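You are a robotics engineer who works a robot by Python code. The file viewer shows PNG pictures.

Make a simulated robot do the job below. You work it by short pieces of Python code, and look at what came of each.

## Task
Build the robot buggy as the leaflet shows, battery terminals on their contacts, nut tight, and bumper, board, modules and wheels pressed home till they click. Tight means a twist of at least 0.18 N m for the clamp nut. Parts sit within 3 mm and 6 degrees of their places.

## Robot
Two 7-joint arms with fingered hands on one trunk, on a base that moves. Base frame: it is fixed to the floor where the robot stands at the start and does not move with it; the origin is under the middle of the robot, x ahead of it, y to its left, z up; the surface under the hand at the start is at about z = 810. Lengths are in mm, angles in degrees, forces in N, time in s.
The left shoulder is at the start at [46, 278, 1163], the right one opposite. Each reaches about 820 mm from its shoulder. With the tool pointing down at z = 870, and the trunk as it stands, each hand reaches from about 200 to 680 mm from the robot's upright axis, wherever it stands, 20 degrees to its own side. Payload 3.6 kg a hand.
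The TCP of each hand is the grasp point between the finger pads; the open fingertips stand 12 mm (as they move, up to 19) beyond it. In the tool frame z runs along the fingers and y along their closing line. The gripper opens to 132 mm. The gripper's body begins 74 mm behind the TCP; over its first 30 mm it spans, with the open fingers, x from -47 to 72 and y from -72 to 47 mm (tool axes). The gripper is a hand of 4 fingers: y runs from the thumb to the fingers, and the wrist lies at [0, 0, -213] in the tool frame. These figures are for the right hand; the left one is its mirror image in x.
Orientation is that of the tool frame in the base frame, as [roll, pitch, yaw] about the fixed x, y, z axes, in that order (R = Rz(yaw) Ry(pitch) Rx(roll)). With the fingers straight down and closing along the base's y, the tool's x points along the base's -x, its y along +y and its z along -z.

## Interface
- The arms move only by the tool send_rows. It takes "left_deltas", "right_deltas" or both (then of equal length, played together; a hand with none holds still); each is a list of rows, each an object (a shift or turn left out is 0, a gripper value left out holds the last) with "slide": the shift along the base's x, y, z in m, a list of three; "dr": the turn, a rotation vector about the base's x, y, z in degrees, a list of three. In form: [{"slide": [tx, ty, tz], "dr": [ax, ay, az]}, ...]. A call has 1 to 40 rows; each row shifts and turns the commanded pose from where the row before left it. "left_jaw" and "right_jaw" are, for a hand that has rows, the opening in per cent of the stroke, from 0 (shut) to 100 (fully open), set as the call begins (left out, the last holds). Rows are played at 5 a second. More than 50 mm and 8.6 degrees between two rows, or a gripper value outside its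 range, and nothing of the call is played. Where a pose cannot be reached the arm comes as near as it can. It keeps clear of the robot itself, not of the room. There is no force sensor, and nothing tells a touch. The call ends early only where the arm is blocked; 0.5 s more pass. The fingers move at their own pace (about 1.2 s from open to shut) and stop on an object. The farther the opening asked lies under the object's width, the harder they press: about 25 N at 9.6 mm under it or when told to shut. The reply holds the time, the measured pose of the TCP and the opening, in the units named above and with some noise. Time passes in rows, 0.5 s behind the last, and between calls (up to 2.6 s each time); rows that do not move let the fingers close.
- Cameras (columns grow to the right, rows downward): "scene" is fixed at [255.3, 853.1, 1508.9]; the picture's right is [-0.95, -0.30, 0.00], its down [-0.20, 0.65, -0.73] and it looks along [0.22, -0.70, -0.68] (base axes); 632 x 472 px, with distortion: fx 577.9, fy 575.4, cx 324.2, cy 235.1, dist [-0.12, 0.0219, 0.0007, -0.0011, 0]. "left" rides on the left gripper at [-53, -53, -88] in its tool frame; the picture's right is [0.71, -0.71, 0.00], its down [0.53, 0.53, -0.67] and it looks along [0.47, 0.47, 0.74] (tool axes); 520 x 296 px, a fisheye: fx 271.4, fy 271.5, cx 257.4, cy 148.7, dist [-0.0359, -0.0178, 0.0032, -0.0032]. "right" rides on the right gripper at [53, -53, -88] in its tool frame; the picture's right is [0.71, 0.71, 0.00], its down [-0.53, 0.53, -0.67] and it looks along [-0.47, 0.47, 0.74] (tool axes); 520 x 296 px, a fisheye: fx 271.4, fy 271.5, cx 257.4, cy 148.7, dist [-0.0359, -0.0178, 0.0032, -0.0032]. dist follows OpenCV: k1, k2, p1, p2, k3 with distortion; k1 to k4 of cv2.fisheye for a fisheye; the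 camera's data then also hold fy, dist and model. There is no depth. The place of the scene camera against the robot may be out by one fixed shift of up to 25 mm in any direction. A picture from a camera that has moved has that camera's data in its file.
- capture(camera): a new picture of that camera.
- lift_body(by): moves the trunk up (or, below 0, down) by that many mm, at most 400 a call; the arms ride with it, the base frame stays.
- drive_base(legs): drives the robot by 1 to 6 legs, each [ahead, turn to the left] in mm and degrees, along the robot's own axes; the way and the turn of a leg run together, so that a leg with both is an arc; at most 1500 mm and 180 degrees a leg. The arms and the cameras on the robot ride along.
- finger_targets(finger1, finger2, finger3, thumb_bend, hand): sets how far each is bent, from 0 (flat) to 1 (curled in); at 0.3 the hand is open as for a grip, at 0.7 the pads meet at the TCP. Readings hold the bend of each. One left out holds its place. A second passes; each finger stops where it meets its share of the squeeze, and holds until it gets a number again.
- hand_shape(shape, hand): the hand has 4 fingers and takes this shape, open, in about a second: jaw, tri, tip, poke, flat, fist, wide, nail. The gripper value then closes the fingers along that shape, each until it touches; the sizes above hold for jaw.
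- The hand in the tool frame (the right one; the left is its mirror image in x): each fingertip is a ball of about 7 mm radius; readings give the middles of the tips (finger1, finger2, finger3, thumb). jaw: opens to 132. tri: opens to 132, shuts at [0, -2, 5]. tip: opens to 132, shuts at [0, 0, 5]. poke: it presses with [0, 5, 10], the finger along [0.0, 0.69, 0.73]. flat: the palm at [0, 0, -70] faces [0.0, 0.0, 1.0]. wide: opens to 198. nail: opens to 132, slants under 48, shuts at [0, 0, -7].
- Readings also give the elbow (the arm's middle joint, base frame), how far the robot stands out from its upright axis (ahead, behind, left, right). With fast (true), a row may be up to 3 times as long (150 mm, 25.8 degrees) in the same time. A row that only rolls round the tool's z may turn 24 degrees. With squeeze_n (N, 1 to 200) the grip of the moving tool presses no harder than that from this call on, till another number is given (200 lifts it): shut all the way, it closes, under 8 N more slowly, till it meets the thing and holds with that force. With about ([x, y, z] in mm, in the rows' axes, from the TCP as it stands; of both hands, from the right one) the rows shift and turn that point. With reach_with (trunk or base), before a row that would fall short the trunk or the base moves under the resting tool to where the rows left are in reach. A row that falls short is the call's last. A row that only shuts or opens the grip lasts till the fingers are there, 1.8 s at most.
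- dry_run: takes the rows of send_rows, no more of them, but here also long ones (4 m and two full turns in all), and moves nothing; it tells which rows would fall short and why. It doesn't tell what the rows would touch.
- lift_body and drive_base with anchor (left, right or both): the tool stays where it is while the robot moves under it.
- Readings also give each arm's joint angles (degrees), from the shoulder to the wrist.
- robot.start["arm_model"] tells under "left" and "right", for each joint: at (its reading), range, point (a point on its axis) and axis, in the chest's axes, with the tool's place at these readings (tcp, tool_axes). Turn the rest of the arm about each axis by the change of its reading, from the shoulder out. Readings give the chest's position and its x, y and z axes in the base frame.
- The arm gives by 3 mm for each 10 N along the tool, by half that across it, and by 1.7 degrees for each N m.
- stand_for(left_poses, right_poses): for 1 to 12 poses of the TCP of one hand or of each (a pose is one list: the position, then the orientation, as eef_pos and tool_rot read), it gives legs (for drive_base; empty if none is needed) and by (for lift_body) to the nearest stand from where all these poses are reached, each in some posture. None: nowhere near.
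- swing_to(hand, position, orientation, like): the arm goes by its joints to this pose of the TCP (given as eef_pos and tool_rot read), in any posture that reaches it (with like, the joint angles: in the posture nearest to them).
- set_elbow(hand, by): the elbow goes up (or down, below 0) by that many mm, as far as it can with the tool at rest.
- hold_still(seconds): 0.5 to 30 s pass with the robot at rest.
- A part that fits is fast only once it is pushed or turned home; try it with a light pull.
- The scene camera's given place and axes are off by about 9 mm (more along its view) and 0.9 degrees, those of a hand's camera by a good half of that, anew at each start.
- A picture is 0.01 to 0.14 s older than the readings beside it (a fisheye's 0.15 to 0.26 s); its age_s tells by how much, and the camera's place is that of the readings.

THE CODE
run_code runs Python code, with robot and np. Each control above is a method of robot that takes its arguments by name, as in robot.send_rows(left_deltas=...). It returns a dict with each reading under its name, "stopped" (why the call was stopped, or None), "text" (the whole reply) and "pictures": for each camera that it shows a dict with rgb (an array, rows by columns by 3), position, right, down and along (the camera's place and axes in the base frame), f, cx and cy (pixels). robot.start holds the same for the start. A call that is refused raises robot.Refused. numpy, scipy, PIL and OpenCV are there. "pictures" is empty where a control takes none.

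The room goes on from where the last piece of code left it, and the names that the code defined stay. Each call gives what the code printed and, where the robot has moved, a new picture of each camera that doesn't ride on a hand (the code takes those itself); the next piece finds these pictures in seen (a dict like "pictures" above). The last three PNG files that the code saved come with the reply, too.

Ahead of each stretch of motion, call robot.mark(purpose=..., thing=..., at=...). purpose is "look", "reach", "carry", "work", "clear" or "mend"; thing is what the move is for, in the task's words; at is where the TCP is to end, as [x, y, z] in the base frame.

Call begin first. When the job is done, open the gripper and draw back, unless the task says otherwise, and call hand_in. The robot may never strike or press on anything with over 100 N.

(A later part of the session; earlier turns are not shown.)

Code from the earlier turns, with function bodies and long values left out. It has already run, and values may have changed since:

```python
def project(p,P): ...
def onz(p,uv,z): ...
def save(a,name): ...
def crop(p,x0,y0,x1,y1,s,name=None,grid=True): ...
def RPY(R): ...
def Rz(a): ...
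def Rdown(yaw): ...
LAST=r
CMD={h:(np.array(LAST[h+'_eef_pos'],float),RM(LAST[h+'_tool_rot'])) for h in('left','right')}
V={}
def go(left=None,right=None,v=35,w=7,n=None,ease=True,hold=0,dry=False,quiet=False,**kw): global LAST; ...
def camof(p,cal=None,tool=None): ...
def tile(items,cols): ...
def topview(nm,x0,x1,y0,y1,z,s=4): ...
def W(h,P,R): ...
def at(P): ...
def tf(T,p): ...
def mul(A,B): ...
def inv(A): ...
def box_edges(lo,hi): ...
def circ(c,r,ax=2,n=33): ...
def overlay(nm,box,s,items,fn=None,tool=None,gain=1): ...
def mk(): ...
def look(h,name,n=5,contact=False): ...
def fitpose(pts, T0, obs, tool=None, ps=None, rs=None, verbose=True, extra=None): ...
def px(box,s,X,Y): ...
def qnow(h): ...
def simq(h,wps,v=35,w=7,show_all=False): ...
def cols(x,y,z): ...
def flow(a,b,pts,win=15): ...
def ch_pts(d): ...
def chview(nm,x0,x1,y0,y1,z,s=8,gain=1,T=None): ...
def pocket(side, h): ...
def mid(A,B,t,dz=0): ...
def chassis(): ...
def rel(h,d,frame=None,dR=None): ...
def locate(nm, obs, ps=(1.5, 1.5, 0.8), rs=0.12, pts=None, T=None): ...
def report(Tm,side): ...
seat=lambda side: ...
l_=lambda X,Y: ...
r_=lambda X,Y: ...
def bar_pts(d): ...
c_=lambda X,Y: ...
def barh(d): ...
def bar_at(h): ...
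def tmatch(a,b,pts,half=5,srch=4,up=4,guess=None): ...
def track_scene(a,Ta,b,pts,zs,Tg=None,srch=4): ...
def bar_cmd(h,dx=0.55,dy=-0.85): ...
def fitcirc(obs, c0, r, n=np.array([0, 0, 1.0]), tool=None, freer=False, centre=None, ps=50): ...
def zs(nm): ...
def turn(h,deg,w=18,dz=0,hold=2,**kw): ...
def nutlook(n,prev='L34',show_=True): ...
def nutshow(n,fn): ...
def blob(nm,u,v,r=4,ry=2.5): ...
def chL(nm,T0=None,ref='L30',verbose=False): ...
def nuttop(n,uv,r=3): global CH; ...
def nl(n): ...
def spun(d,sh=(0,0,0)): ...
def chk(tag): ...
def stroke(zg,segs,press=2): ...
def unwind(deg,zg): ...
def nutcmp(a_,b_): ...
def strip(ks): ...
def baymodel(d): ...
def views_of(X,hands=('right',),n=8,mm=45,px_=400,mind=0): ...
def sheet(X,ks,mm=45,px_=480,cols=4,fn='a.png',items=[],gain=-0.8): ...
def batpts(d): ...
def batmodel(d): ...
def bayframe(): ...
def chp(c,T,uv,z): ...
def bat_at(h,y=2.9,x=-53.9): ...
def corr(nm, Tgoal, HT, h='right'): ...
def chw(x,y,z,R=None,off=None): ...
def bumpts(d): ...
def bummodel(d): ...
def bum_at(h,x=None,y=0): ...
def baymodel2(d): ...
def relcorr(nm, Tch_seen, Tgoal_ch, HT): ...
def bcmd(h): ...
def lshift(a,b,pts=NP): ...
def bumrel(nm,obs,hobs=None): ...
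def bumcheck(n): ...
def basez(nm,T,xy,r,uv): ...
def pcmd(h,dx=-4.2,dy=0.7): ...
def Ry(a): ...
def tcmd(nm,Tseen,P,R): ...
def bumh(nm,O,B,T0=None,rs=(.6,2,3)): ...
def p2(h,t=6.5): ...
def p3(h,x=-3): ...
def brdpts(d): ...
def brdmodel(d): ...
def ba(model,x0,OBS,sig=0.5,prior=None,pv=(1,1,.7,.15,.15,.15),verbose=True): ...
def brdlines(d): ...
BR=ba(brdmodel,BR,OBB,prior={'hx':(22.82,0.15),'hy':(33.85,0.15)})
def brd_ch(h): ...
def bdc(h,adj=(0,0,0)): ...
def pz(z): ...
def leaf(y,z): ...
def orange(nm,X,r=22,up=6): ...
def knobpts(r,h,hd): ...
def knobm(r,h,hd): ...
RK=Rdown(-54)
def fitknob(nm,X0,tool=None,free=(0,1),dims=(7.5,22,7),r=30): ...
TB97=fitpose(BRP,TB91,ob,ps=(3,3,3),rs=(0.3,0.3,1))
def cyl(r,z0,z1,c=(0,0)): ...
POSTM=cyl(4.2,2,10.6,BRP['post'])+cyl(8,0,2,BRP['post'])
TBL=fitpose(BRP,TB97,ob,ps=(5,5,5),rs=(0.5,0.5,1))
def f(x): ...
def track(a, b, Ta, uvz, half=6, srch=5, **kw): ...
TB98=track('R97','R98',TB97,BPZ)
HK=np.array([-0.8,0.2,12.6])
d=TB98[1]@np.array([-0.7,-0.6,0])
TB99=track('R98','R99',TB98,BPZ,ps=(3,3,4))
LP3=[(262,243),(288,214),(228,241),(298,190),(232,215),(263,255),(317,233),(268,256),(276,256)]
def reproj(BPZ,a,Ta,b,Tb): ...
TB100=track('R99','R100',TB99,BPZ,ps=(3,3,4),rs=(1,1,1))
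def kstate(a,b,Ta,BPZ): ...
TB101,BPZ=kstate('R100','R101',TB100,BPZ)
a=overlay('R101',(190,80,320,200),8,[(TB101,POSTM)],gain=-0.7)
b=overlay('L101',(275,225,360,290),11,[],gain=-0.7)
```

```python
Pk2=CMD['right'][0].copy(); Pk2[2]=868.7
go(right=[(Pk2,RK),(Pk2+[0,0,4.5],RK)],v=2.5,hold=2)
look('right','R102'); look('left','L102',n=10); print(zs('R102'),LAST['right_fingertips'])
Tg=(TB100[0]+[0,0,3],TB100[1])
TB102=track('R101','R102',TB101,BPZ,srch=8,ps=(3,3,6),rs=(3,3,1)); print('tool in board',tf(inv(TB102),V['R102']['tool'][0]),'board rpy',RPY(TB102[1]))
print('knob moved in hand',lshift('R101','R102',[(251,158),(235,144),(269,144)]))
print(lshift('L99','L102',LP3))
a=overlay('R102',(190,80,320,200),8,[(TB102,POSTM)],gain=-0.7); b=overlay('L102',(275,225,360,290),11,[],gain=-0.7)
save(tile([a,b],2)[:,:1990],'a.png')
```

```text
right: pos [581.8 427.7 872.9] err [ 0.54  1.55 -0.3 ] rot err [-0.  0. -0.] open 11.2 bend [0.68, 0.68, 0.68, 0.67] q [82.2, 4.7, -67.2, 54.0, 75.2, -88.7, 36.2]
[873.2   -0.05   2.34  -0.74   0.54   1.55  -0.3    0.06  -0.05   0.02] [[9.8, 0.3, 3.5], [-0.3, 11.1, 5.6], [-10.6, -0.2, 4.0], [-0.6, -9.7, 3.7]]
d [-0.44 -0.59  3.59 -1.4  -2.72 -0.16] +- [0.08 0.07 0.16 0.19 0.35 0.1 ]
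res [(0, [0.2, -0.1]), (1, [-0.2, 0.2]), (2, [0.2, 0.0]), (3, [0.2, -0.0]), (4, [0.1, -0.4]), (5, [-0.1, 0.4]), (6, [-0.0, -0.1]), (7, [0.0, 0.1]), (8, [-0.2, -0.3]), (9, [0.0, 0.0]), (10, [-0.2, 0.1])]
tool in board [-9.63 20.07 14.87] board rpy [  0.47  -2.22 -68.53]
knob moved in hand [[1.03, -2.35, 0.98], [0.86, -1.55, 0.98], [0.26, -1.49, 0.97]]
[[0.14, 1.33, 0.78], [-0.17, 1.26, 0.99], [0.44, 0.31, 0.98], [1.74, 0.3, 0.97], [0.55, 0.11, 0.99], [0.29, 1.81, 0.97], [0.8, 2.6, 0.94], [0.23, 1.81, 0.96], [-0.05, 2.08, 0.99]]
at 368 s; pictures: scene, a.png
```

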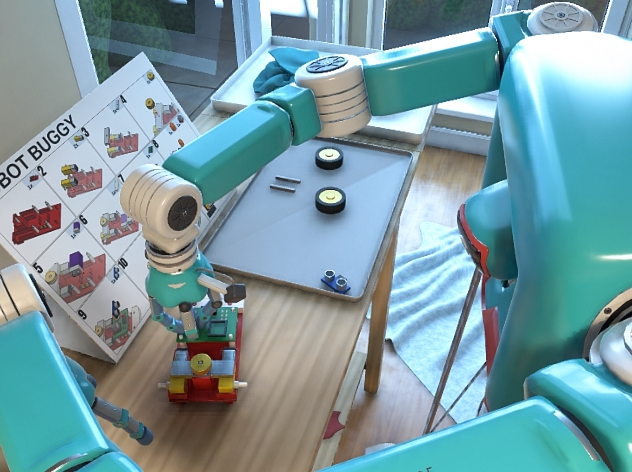

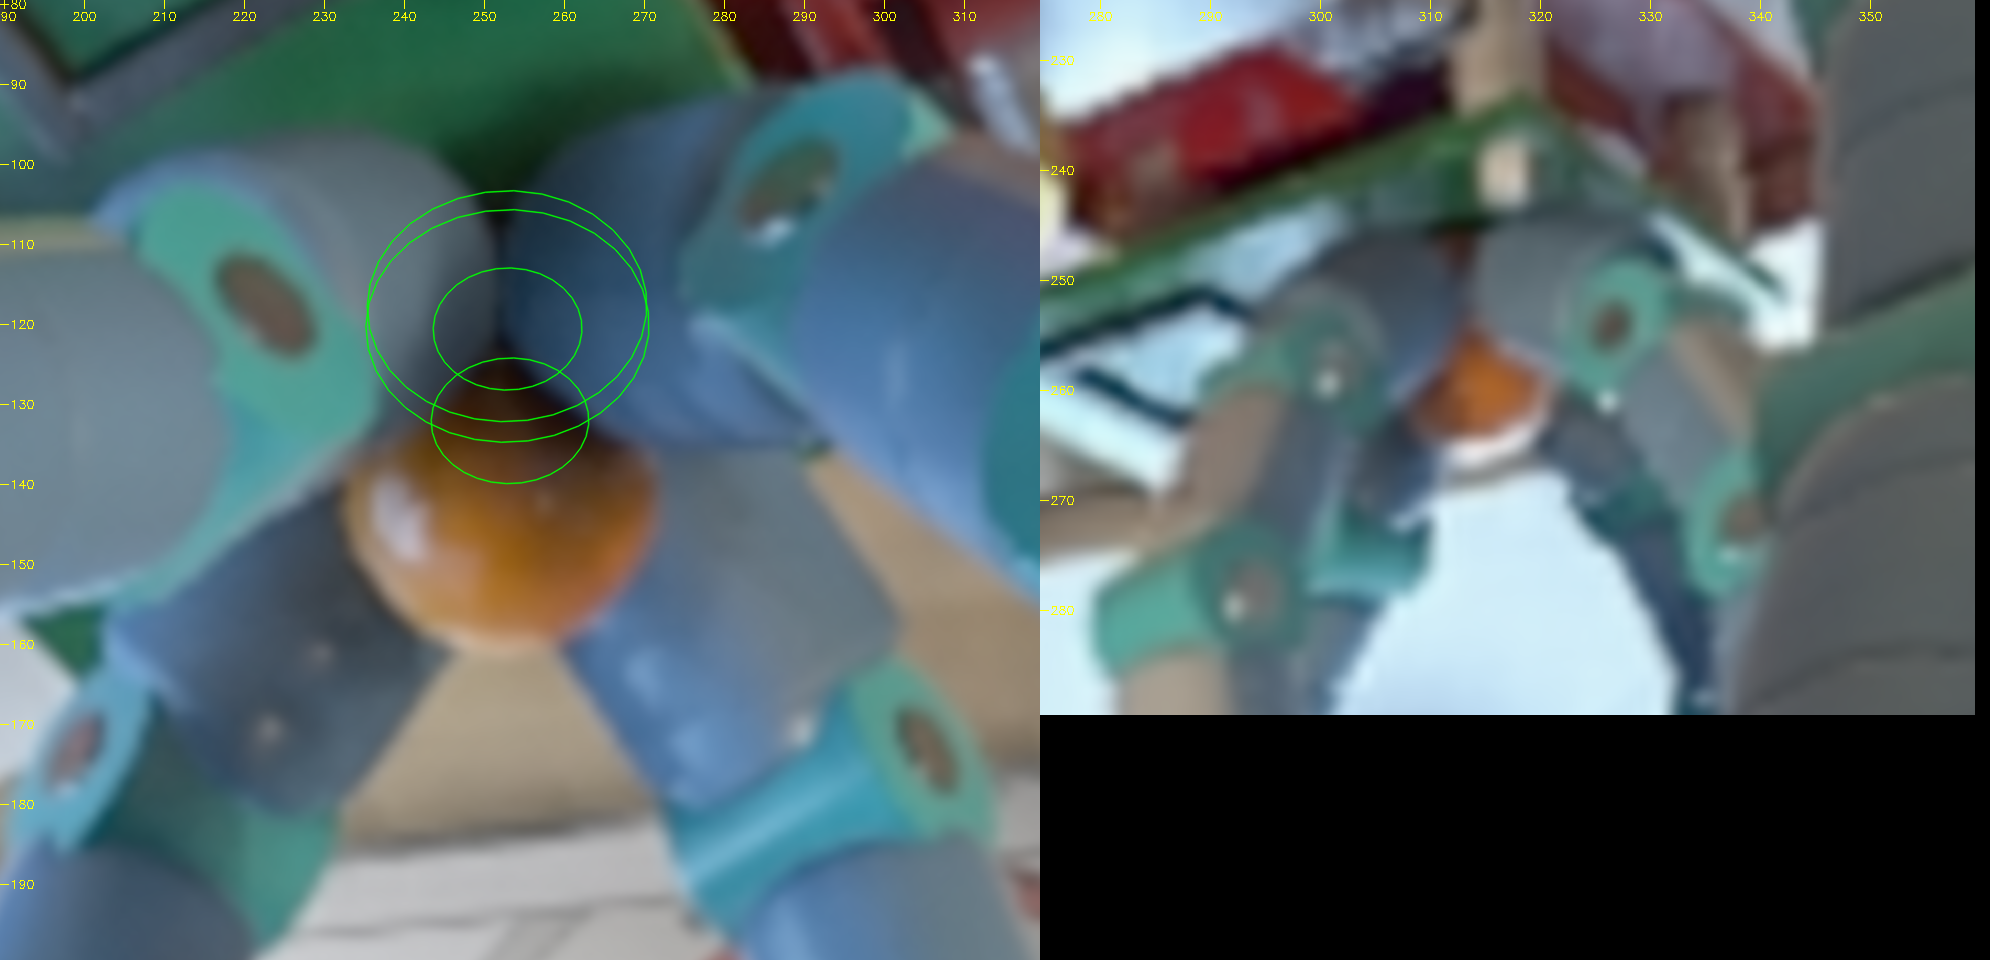

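```python
print([k for k in V if k.startswith('S')])
Xm=np.array([640,-125,822.])
print([(k,round(d),uv.round().tolist()) for d,k,uv in views_of(Xm,('right',))[:40]])
save(tile([crop(V['R12'],38,205,88,255,18),crop(V['R13'],33,205,83,255,18)],2),'a.png')
ks=[k for k in V if k.startswith('S')][:8]
sheet(Xm,ks,mm=45,fn='b.png')
```

```text
['S0', 'S1', 'S2', 'S3', 'S39', 'S57', 'S58', 'S59', 'S62', 'S64', 'S66', 'S69', 'S74', 'S80', 'S82', 'S83', 'S86']
[('R20', 270, [118.0, 269.0]), ('R21', 270, [117.0, 270.0]), ('R12', 277, [57.0, 223.0]), ('R13', 277, [51.0, 220.0]), ('R19', 285, [140.0, 243.0]), ('R18', 287, [95.0, 188.0]), ('R22', 289, [107.0, 206.0]), ('R11', 298, [72.0, 178.0]), ('R14', 301, [31.0, 142.0]), ('R96', 406, [98.0, 278.0]), ('R95', 416, [103.0, 262.0]), ('R0', 459, [105.0, 62.0]), ('R78', 538, [16.0, 241.0]), ('R79', 539, [17.0, 239.0]), ('R71', 541, [23.0, 247.0]), ('R70', 543, [25.0, 243.0]), ('R73', 545, [23.0, 246.0]), ('R77', 546, [20.0, 233.0]), ('R72', 547, [25.0, 242.0]), ('R69', 548, [27.0, 237.0]), ('R74', 550, [26.0, 237.0]), ('R84', 598, [385.0, 285.0]), ('R83', 599, [384.0, 282.0]), ('R94', 599, [351.0, 284.0]), ('R82', 601, [384.0, 281.0]), ('R88', 602, [419.0, 278.0]), ('R87', 602, [419.0, 278.0]), ('R90', 602, [421.0, 283.0]), ('R89', 603, [420.0, 283.0])]
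at 368 s; pictures: a.png, b.png
```

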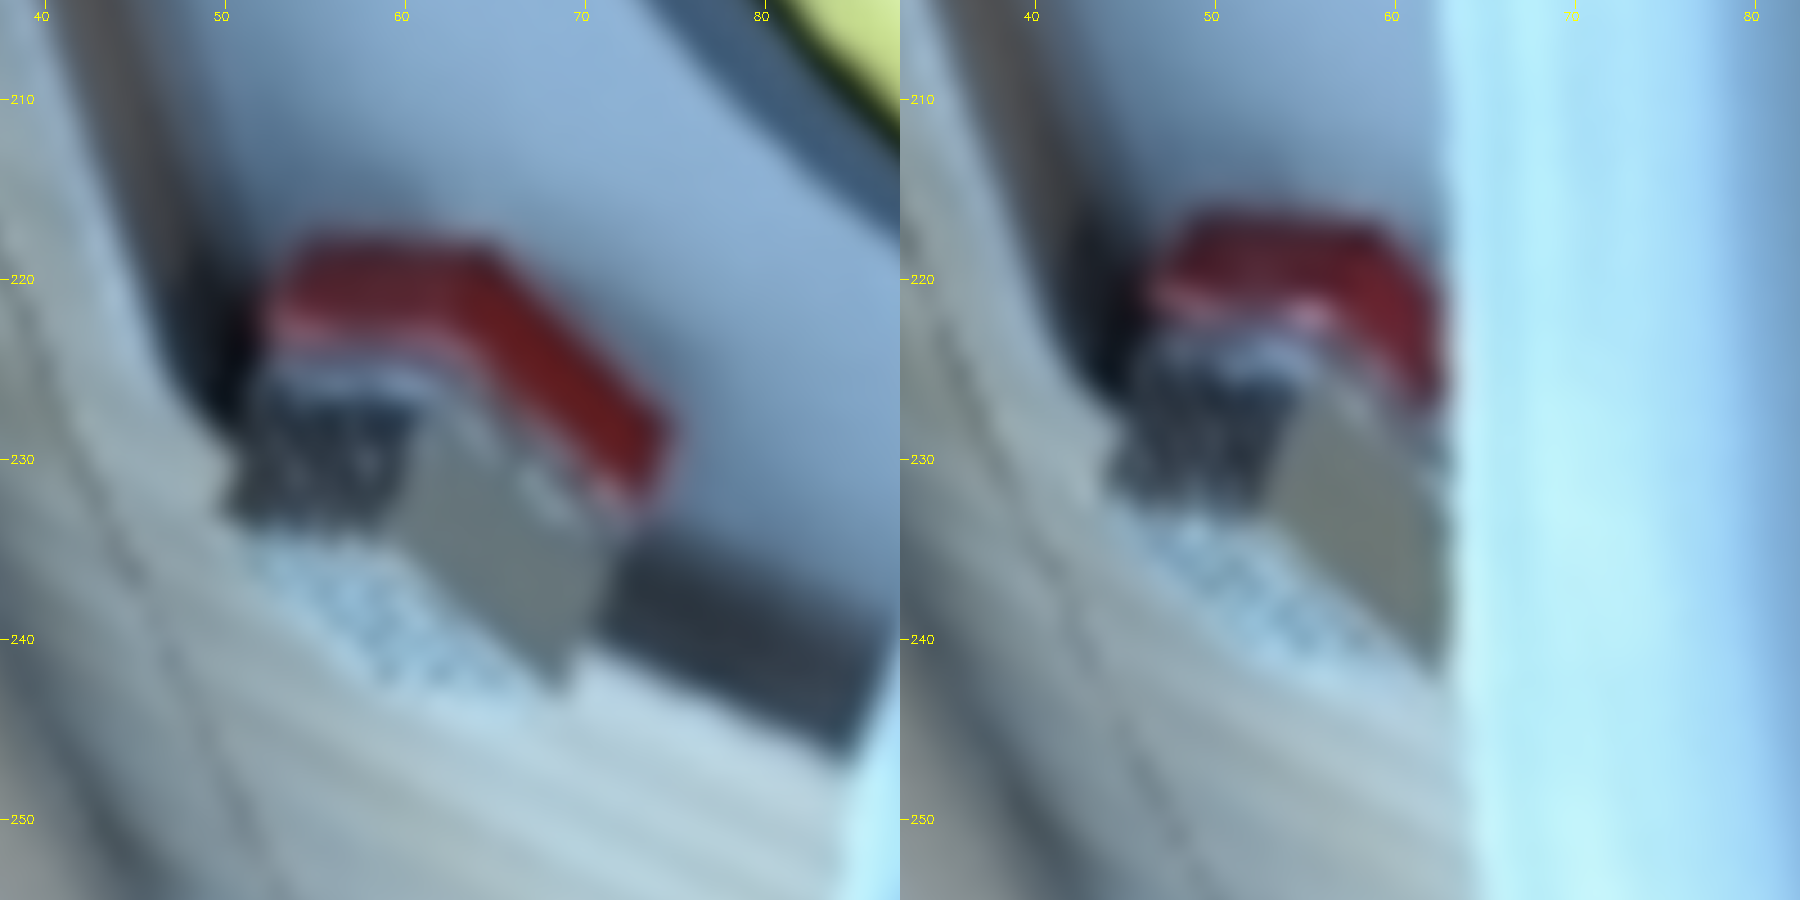

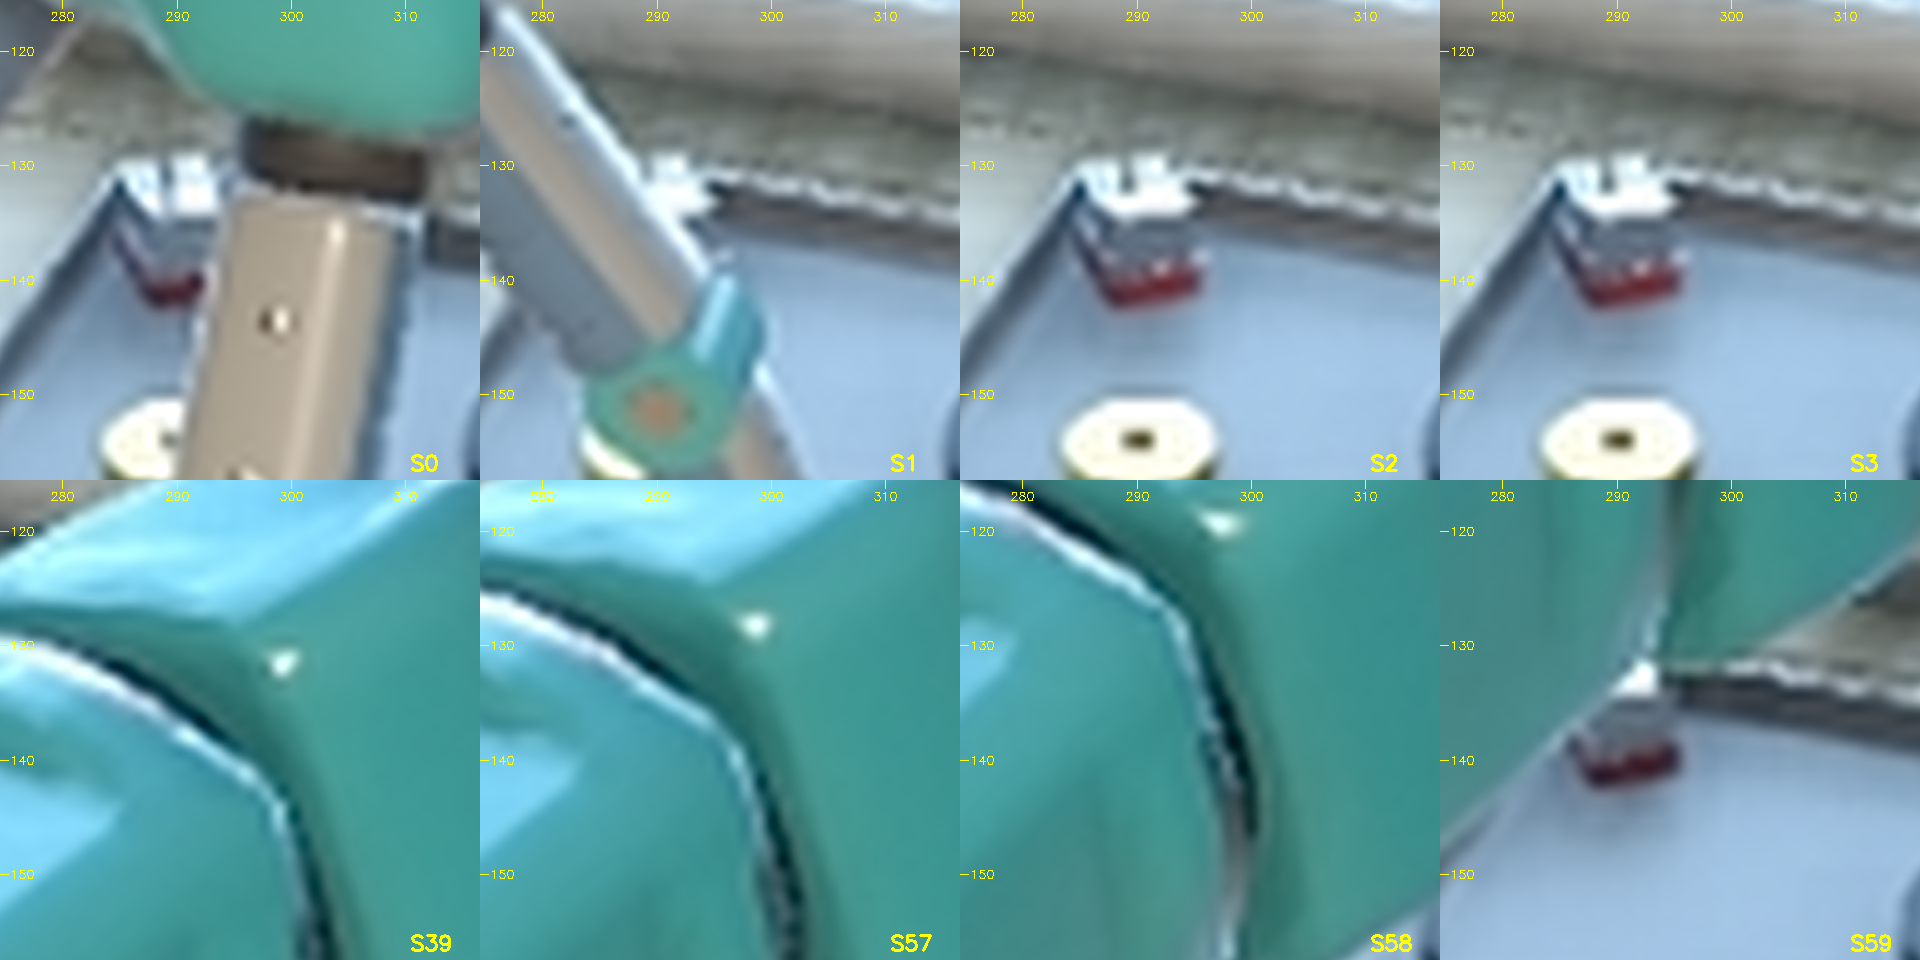

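```python
c=camof(V['R12'])
for uv in [(54.3,217.3),(64.7,217.6),(75.3,228.5)]: print(onz(c,np.array(uv),813.7))
cs=camof(V['S2'])
for uv in [(287.5,142.6),(295.6,141.2),(284,137)]: print('S',onz(cs,np.array(uv),813.7))
def modm(d):
    T=(np.array([d['x'],d['y'],d['z']]),Rz(d['yaw'])); P={}
    for n,sx,sy in [('a',1,-1),('b',1,1),('c',-1,1),('d',-1,-1)]:
        P[n+'0']=tf(T,[sx*d['A'],sy*d['B'],0]); P[n+'1']=tf(T,[sx*d['A'],sy*d['B'],d['h1']]); P[n+'2']=tf(T,[sx*d['a'],sy*d['b'],d['h2']])
    return P
# module x axis = along the fins, pointing to the end that faces the robot
OB={'R12':{'b0':(54.3,217.3),'a0':(64.7,217.6),'d0':(75.3,228.5),'b1':(52.3,222),'a1':(62.7,222.5),'d1':(73.5,233),'b2':(49.7,233.2),'a2':(58.8,234.7),'d2':(68.7,243.7)},
    'R13':{'b0':(48.8,215.8),'a0':(59.3,216.7),'b1':(46.3,220.5),'b2':(43.8,231.7),'a2':(52.6,233.2)},
    'S2':{'d0':(287.5,142.6,1),'a0':(295.6,141.2,1)}}
MD=ba(modm,dict(x=640,y=-125,z=813.7,yaw=-150,A=10,B=8.5,h1=5,a=9,b=7.5,h2=18),OB,prior={'z':(813.7,0.7)})
print('rim', [onz(c,np.array(uv),826).round(1) for uv in [(41,205),(46,223),(50,229),(71,241),(85,247)]])
print('rimS', [onz(cs,np.array(uv),826).round(1) for uv in [(275,143),(284,131),(297,131),(315,134)]])
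```

```text
[ 649.65 -133.64  813.7 ]
[ 637.32 -119.18  813.7 ]
[ 651.84 -107.87  813.7 ]
S [ 654.03 -109.75  813.7 ]
S [ 639.81 -120.35  813.7 ]
S [ 669.11 -127.63  813.7 ]
x=653.04±2.46 y=-121.04±1.15 z=813.75±0.66 yaw=-140.96±1.39 A=9.03±0.28 B=9.51±0.42 h1=5.85±0.40 a=7.87±0.35 b=8.48±0.51 h2=18.96±0.39
R12 [ 0.3   0.15  0.39 -0.   -0.1   0.02] {}
R13 [-0.34 -0.2  -0.42  0.01  0.1  -0.02] {}
S2 [ 0.03  0.04 -0.02  0.03 -0.    0.02] {}
rim [array([ 607.6, -137.1,  826. ]), array([ 644.2, -138.1,  826. ]), array([ 655.3, -135. ,  826. ]), array([ 659.6, -109.4,  826. ]), array([658.4, -92.8, 826. ])]
rimS [array([670.6, -82.6, 826. ]), array([ 670.3, -131.9,  826. ]), array([ 644.1, -140.9,  826. ]), array([ 604. , -142.2,  826. ])]
at 368 s; pictures: none, as the robot has not moved
```

```python
robot.mark(purpose='clear',thing='knob',at=[float(x) for x in Pk2+[0,0,35]])
go(right=[(Pk2,RK)],n=3,quiet=True)
go(right=[(Pk2,RK)],n=1,hold=2,right_jaw=22,quiet=True)
go(right=[(Pk2+[0,0,32],RK)],v=14,hold=1,quiet=True)
look('right','R103'); look('left','L103',n=10)
print(lshift('L99','L103',LP3))
a=overlay('R103',(190,50,320,170),8,[],gain=-0.7); b=overlay('L103',(275,225,360,290),11,[(TBL,POSTM+[p+[BR['px'],BR['py'],2] for p in knobm(7.5,21,7.3)])],gain=-0.7)
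save(tile([a,b],2)[:,:1990],'a.png')
RM0=Rdown(-51)
robot.mark(purpose='reach',thing='module',at=[653.,-121.,834.])
wp=[W('right',[560,330,925],RK),W('right',[560,80,925],RK),W('right',[635,-100,895],RM0),W('right',[651,-120,866],RM0)]
simq('right',wp); r=go(right=wp,dry=True,v=40)
```

```text
[[0.39, 0.21, 0.85], [0.31, -0.29, 0.98], [0.13, -0.35, 0.99], [0.5, -0.71, 0.97], [0.2, -0.16, 0.99], [0.09, -0.2, 0.99], [0.73, -0.78, 0.8], [0.11, -0.23, 0.99], [0.16, -0.05, 0.99]]
right end q [ 51.  74. -54.  80.  86. -81. -15.] worst 0.0 min [ 51.   9. -65.  61.  76. -97. -15.] max [ 83.  78. -53. 113.  87. -81.  47.] elbow [ 378. -209. 1123.]
17 rows; every row is in reach
right fingertips at the last pose, as now bent (base frame): [[638.0, -103.0, 862.0], [667.0, -106.0, 861.0], [665.0, -136.0, 862.0], [635.0, -132.0, 862.0]]
at 372 s; pictures: scene, a.png
```

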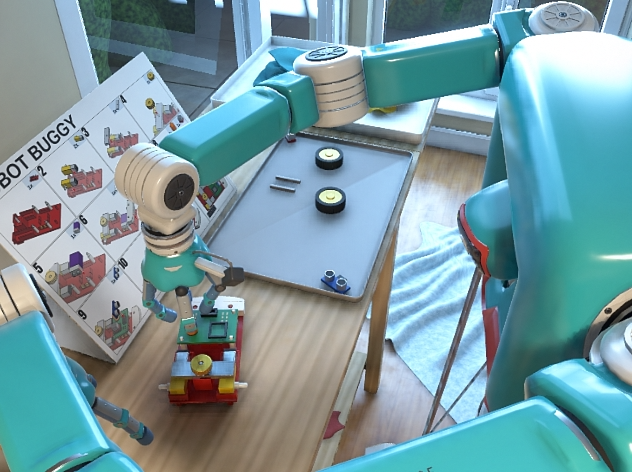

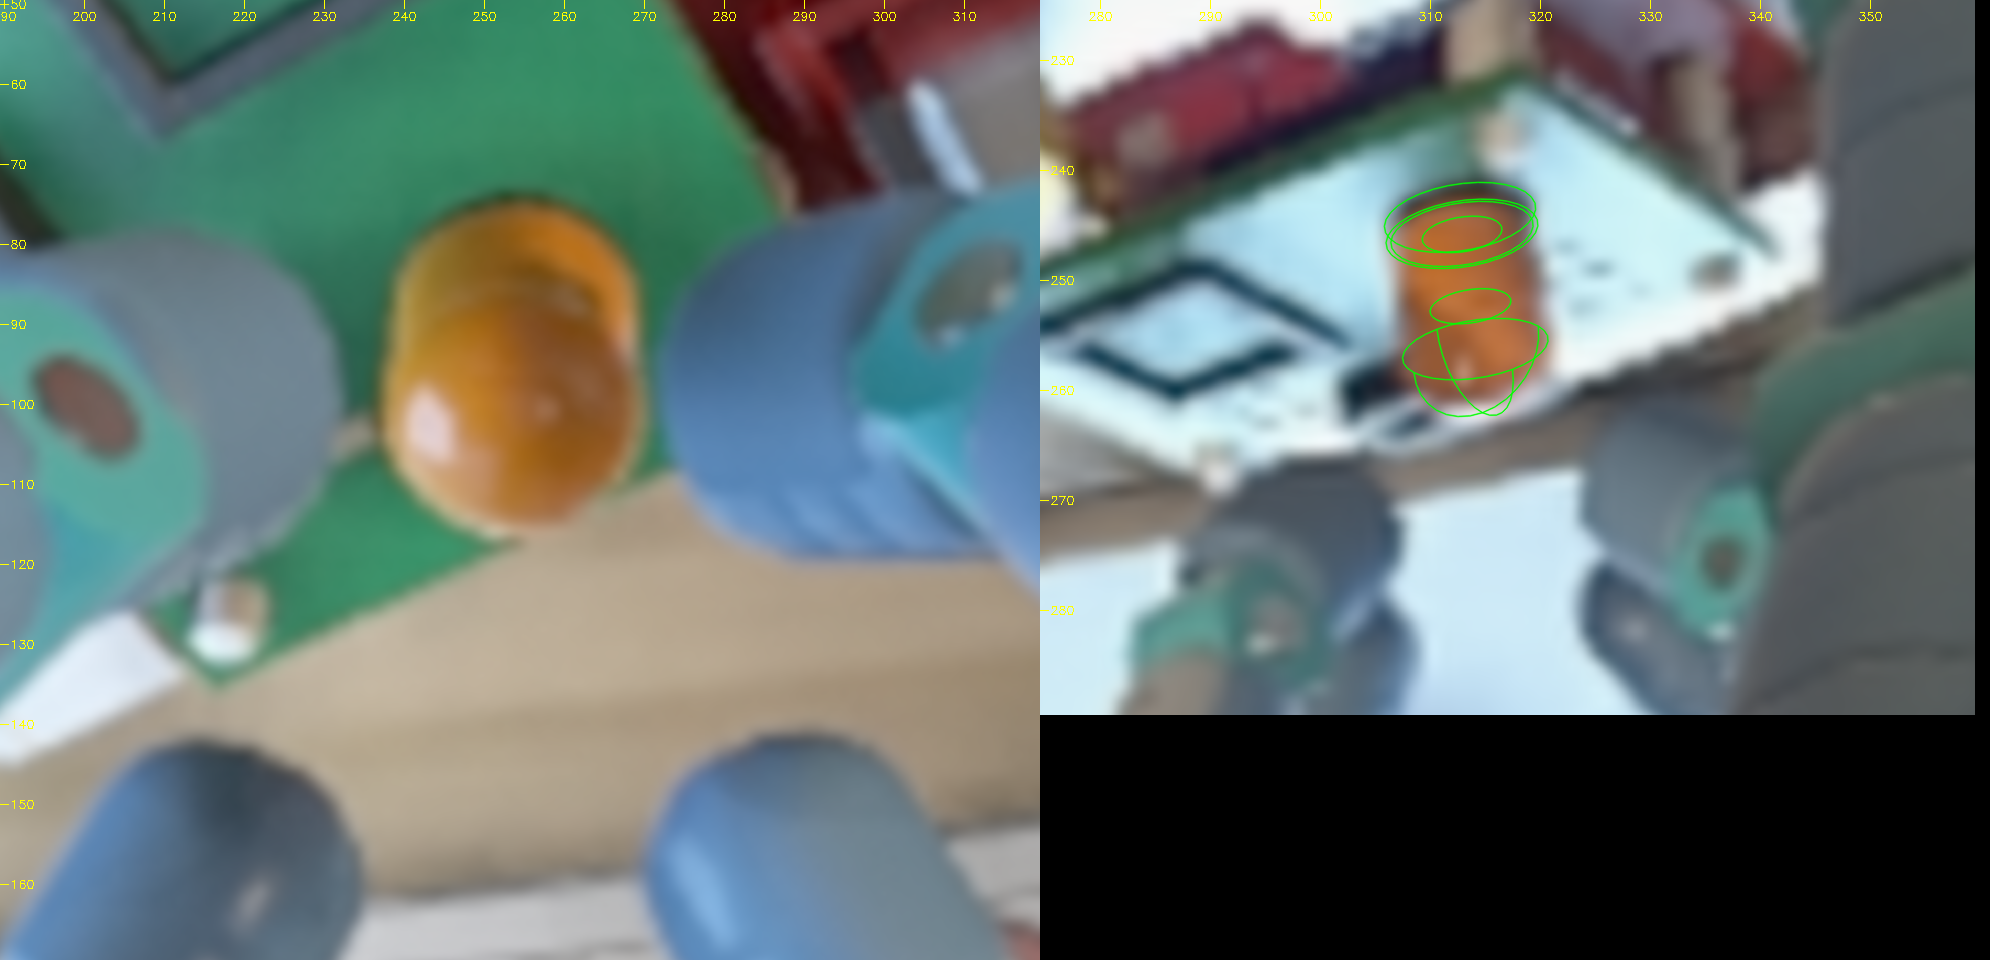

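```python
go(right=wp,v=40,hold=4)
look('right','R104'); print(zs('R104'),LAST['right_fingertips'])
def modl(d): return box_edges(d)
save(crop(V['R104'],0,0,520,296,3),'a.png'); save(overlay('R104',(190,30,330,150),12,[],gain=-0.7),'b.png')
```

```text
right: pos [ 650.4 -118.5  865.9] err [ 0.   2.7 -0.1] rot err [ 0.25  0.33 -0.3 ] open 28.5 bend [0.61, 0.61, 0.61, 0.61] q [50.2, 74.1, -52.8, 79.6, 86.0, -82.4, -14.9]
[866.     0.37   2.79  -1.32   0.     2.7   -0.1    0.27   0.29  -0.15] [[19.9, 0.1, 4.8], [-0.1, 20.8, 6.6], [-22.4, -0.2, 4.6], [0.1, -21.0, 5.3]]
at 376 s; pictures: scene, a.png, b.png
```

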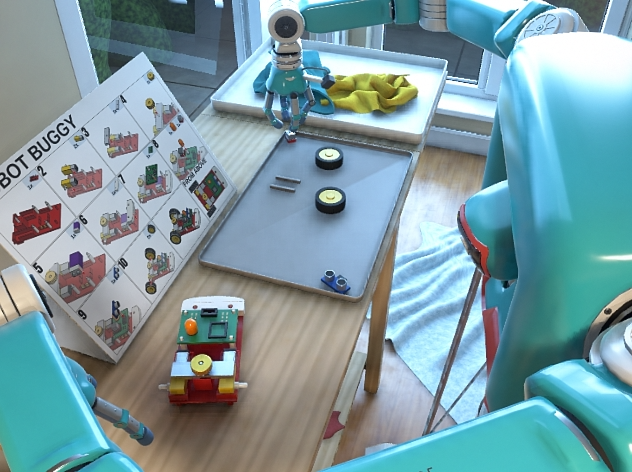

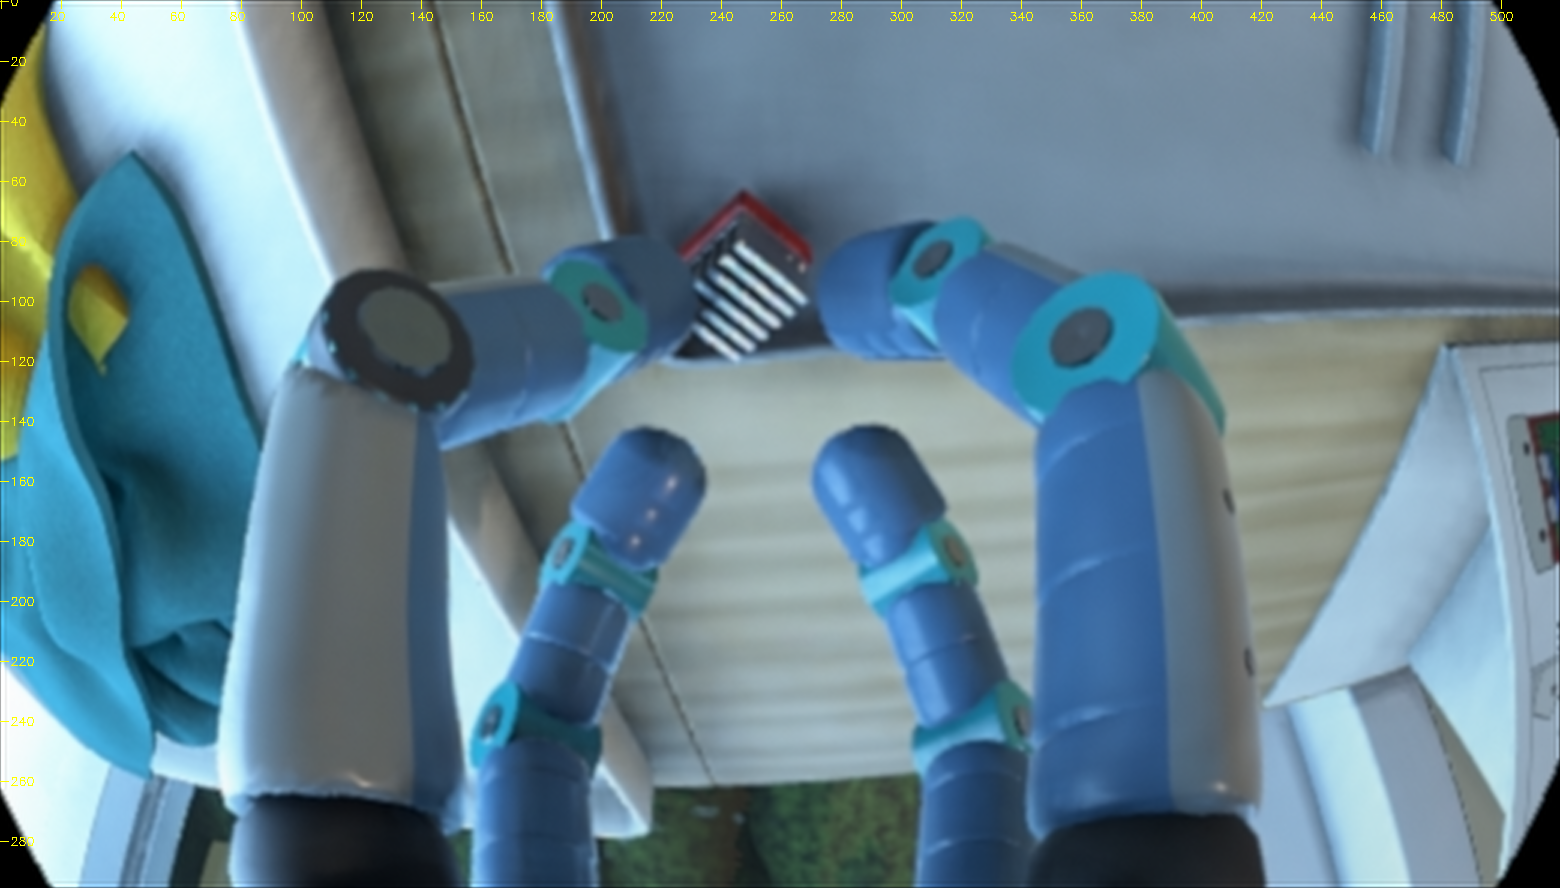

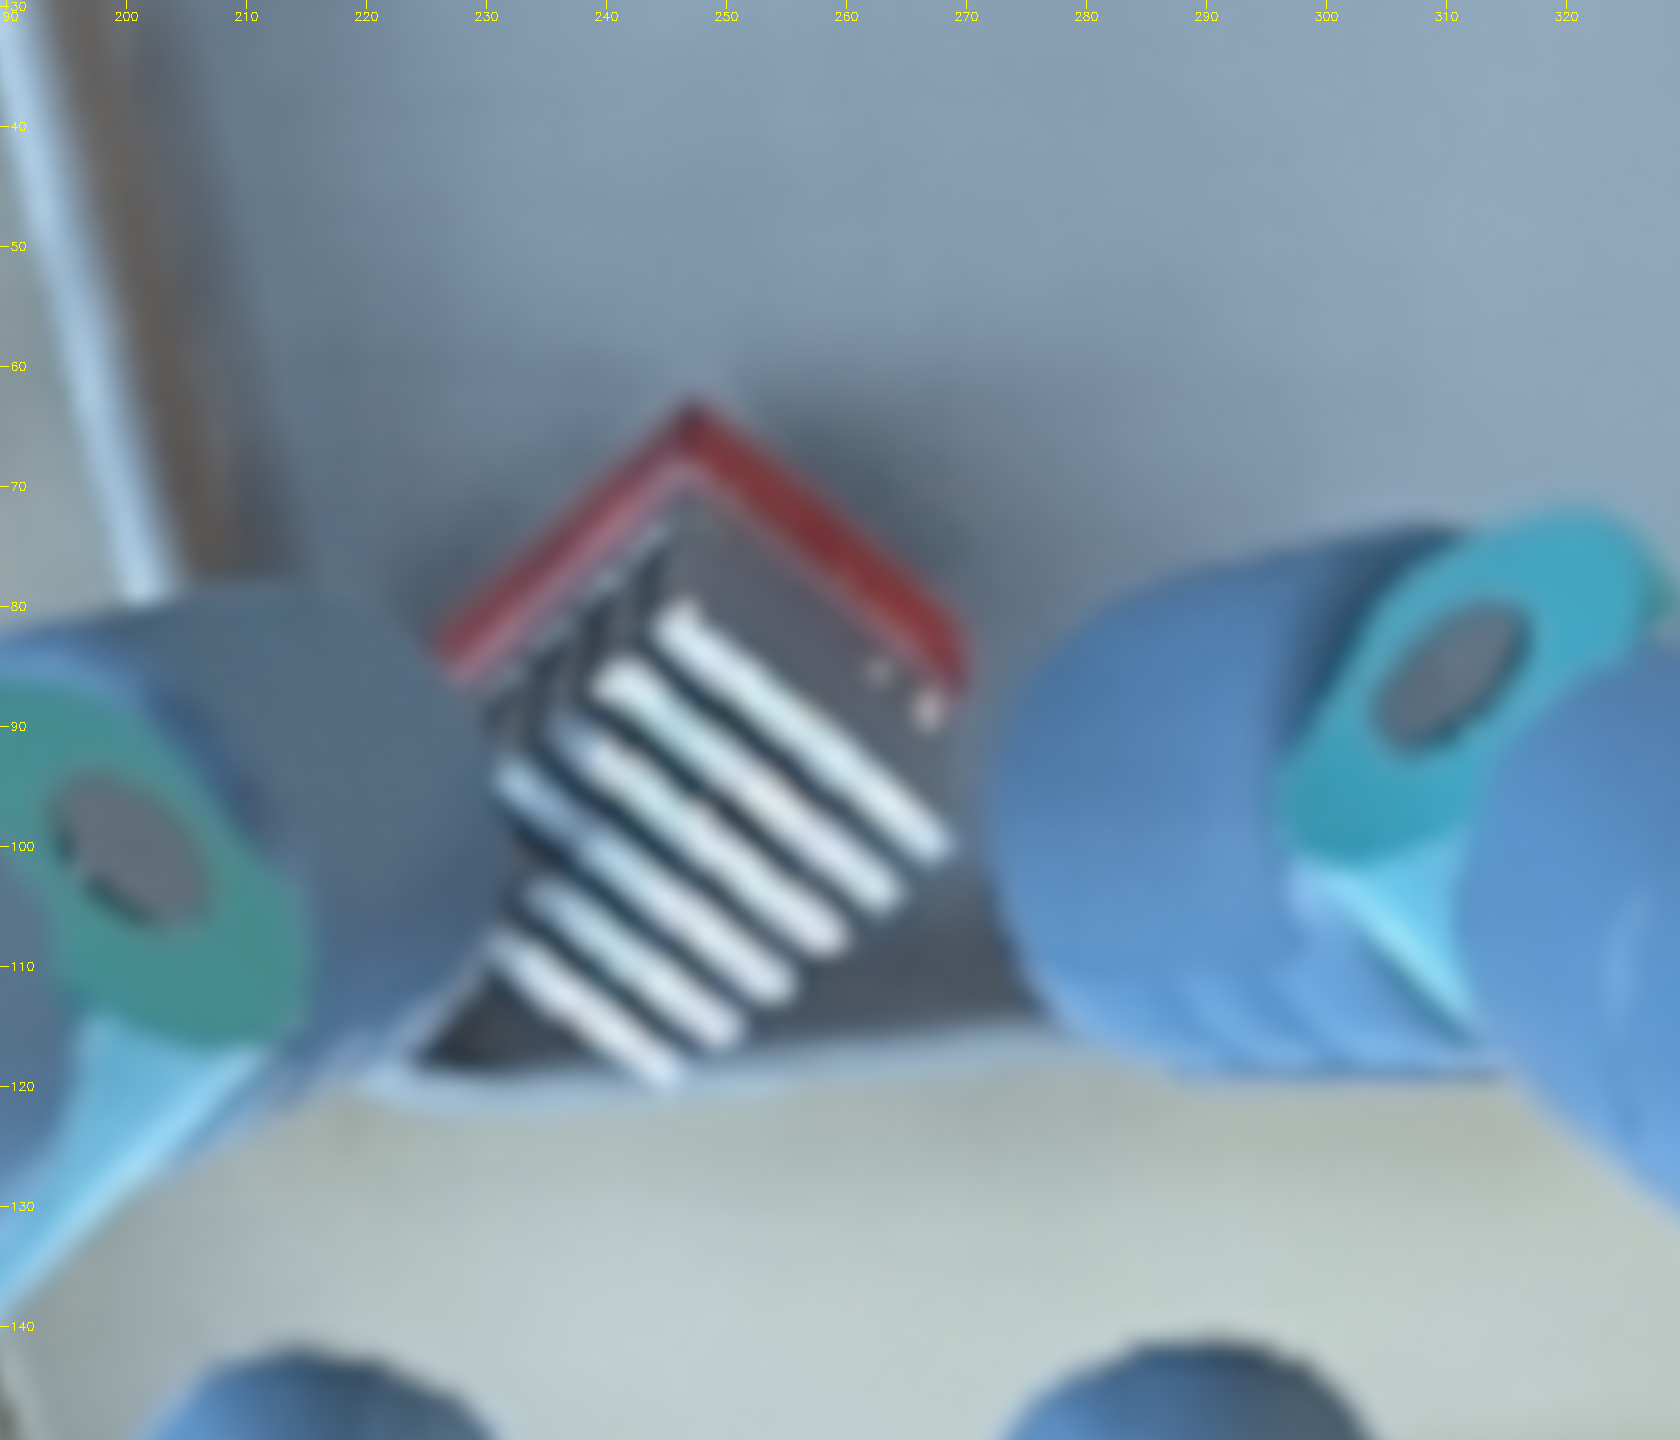

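```python
OB['R104']={'a0':(247.3,62.7),'d0':(269.5,81.3),'a1':(247,67.7,1),'d1':(270.3,87.3,1),'a2':(246.3,79.3),'d2':(269,100),'c2':(245.3,121)}
MD=ba(modm,MD,OB,prior={'z':(813.7,0.7)})
def MODL(d): return box_edges([-d['A'],-d['B'],0],[d['A'],d['B'],d['h1']])+box_edges([-d['a'],-d['b'],d['h1']],[d['a'],d['b'],d['h2']])
TM=(np.array([MD['x'],MD['y'],MD['z']]),Rz(MD['yaw']))
c4=camof(V['R104']); c12=camof(V['R12'])
for z in (822,824,826,828):
    print(z,'far rim R104',[onz(c4,np.array(uv),z)[:2].round(1).tolist() for uv in [(230,120),(255,118.7),(275,116),(420,105),(500,102.5)]],'R12',[onz(c12,np.array(uv),z)[:2].round(1).tolist() for uv in [(71,241),(85,247.3)]])
    print('   right rim R104',[onz(c4,np.array(uv),z)[:2].round(1).tolist() for uv in [(192,35),(202,78)]],'R12',[onz(c12,np.array(uv),z)[:2].round(1).tolist() for uv in [(41,208),(45.3,221)]])
print('floor edge',[onz(c4,np.array(uv),813.7)[:2].round(1).tolist() for uv in [(203,35),(214,77),(272,105),(420,96)]])
a=overlay('R104',(215,55,285,130),12,[(TM,MODL(MD))],gain=-0.7); b=overlay('R12',(38,205,88,255),18,[(TM,MODL(MD))],gain=-0.7)
save(tile([a,b],2),'a.png')
save(topview('R104',620,685,-155,-90,826,14),'b.png')
# inner size of the frame
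c=camof(V['R97']); print([chp(c,TB97,uv,3.4).round(1) for uv in [(186.3,38.3),(223,14.8),(245,47.3),(209,69.3)]])
c=camof(V['R90']); save(overlay('R90',(160,85,255,165),14,[],gain=-0.6),'c.png')
```

```text
x=653.47±1.18 y=-122.18±0.89 z=813.65±0.61 yaw=-140.34±0.77 A=8.77±0.17 B=9.85±0.27 h1=6.02±0.38 a=8.14±0.19 b=9.14±0.24 h2=19.40±0.34
R12 [ 0.12 -0.35  0.55 -0.04 -0.12 -0.04] {'b2': [-1.0, 0.1]}
R13 [-0.48 -0.79 -0.26 -0.01  0.07 -0.08] {}
S2 [ 0.02  0.02 -0.01  0.01 -0.    0.01] {}
R104 [ 0.32  1.38 -0.18  0.06 -0.    0.03] {}
822 far rim R104 [[672.0, -136.0], [672.7, -121.1], [672.0, -109.3], [670.1, -13.4], [667.9, 78.5]] R12 [[671.5, -112.0], [671.1, -94.7]]
   right rim R104 [[617.0, -146.6], [642.3, -146.5]] R12 [[623.9, -142.2], [650.8, -142.0]]
824 far rim R104 [[670.6, -135.6], [671.3, -121.0], [670.6, -109.3], [668.7, -14.9], [666.6, 75.6]] R12 [[665.5, -110.7], [665.2, -93.8]]
   right rim R104 [[616.4, -146.0], [641.3, -145.9]] R12 [[618.9, -140.3], [645.3, -140.1]]
826 far rim R104 [[669.2, -135.2], [669.9, -120.8], [669.2, -109.3], [667.3, -16.3], [665.2, 72.7]] R12 [[659.6, -109.4], [659.3, -92.8]]
   right rim R104 [[615.8, -145.5], [640.4, -145.4]] R12 [[614.0, -138.4], [639.8, -138.1]]
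828 far rim R104 [[667.7, -134.8], [668.5, -120.6], [667.8, -109.3], [666.0, -17.8], [663.9, 69.8]] R12 [[653.7, -108.1], [653.4, -91.9]]
   right rim R104 [[615.3, -144.9], [639.4, -144.8]] R12 [[609.1, -136.5], [634.4, -136.2]]
floor edge [[620.4, -143.0], [646.6, -141.8], [669.5, -110.5], [668.4, -9.1]]
[array([  0.8, -24.3,   3.4]), array([-19.7, -24.3,   3.4]), array([-19.5,  -5.5,   3.4]), array([ 1.3, -5. ,  3.4])]
at 376 s; pictures: a.png, b.png, c.png
```

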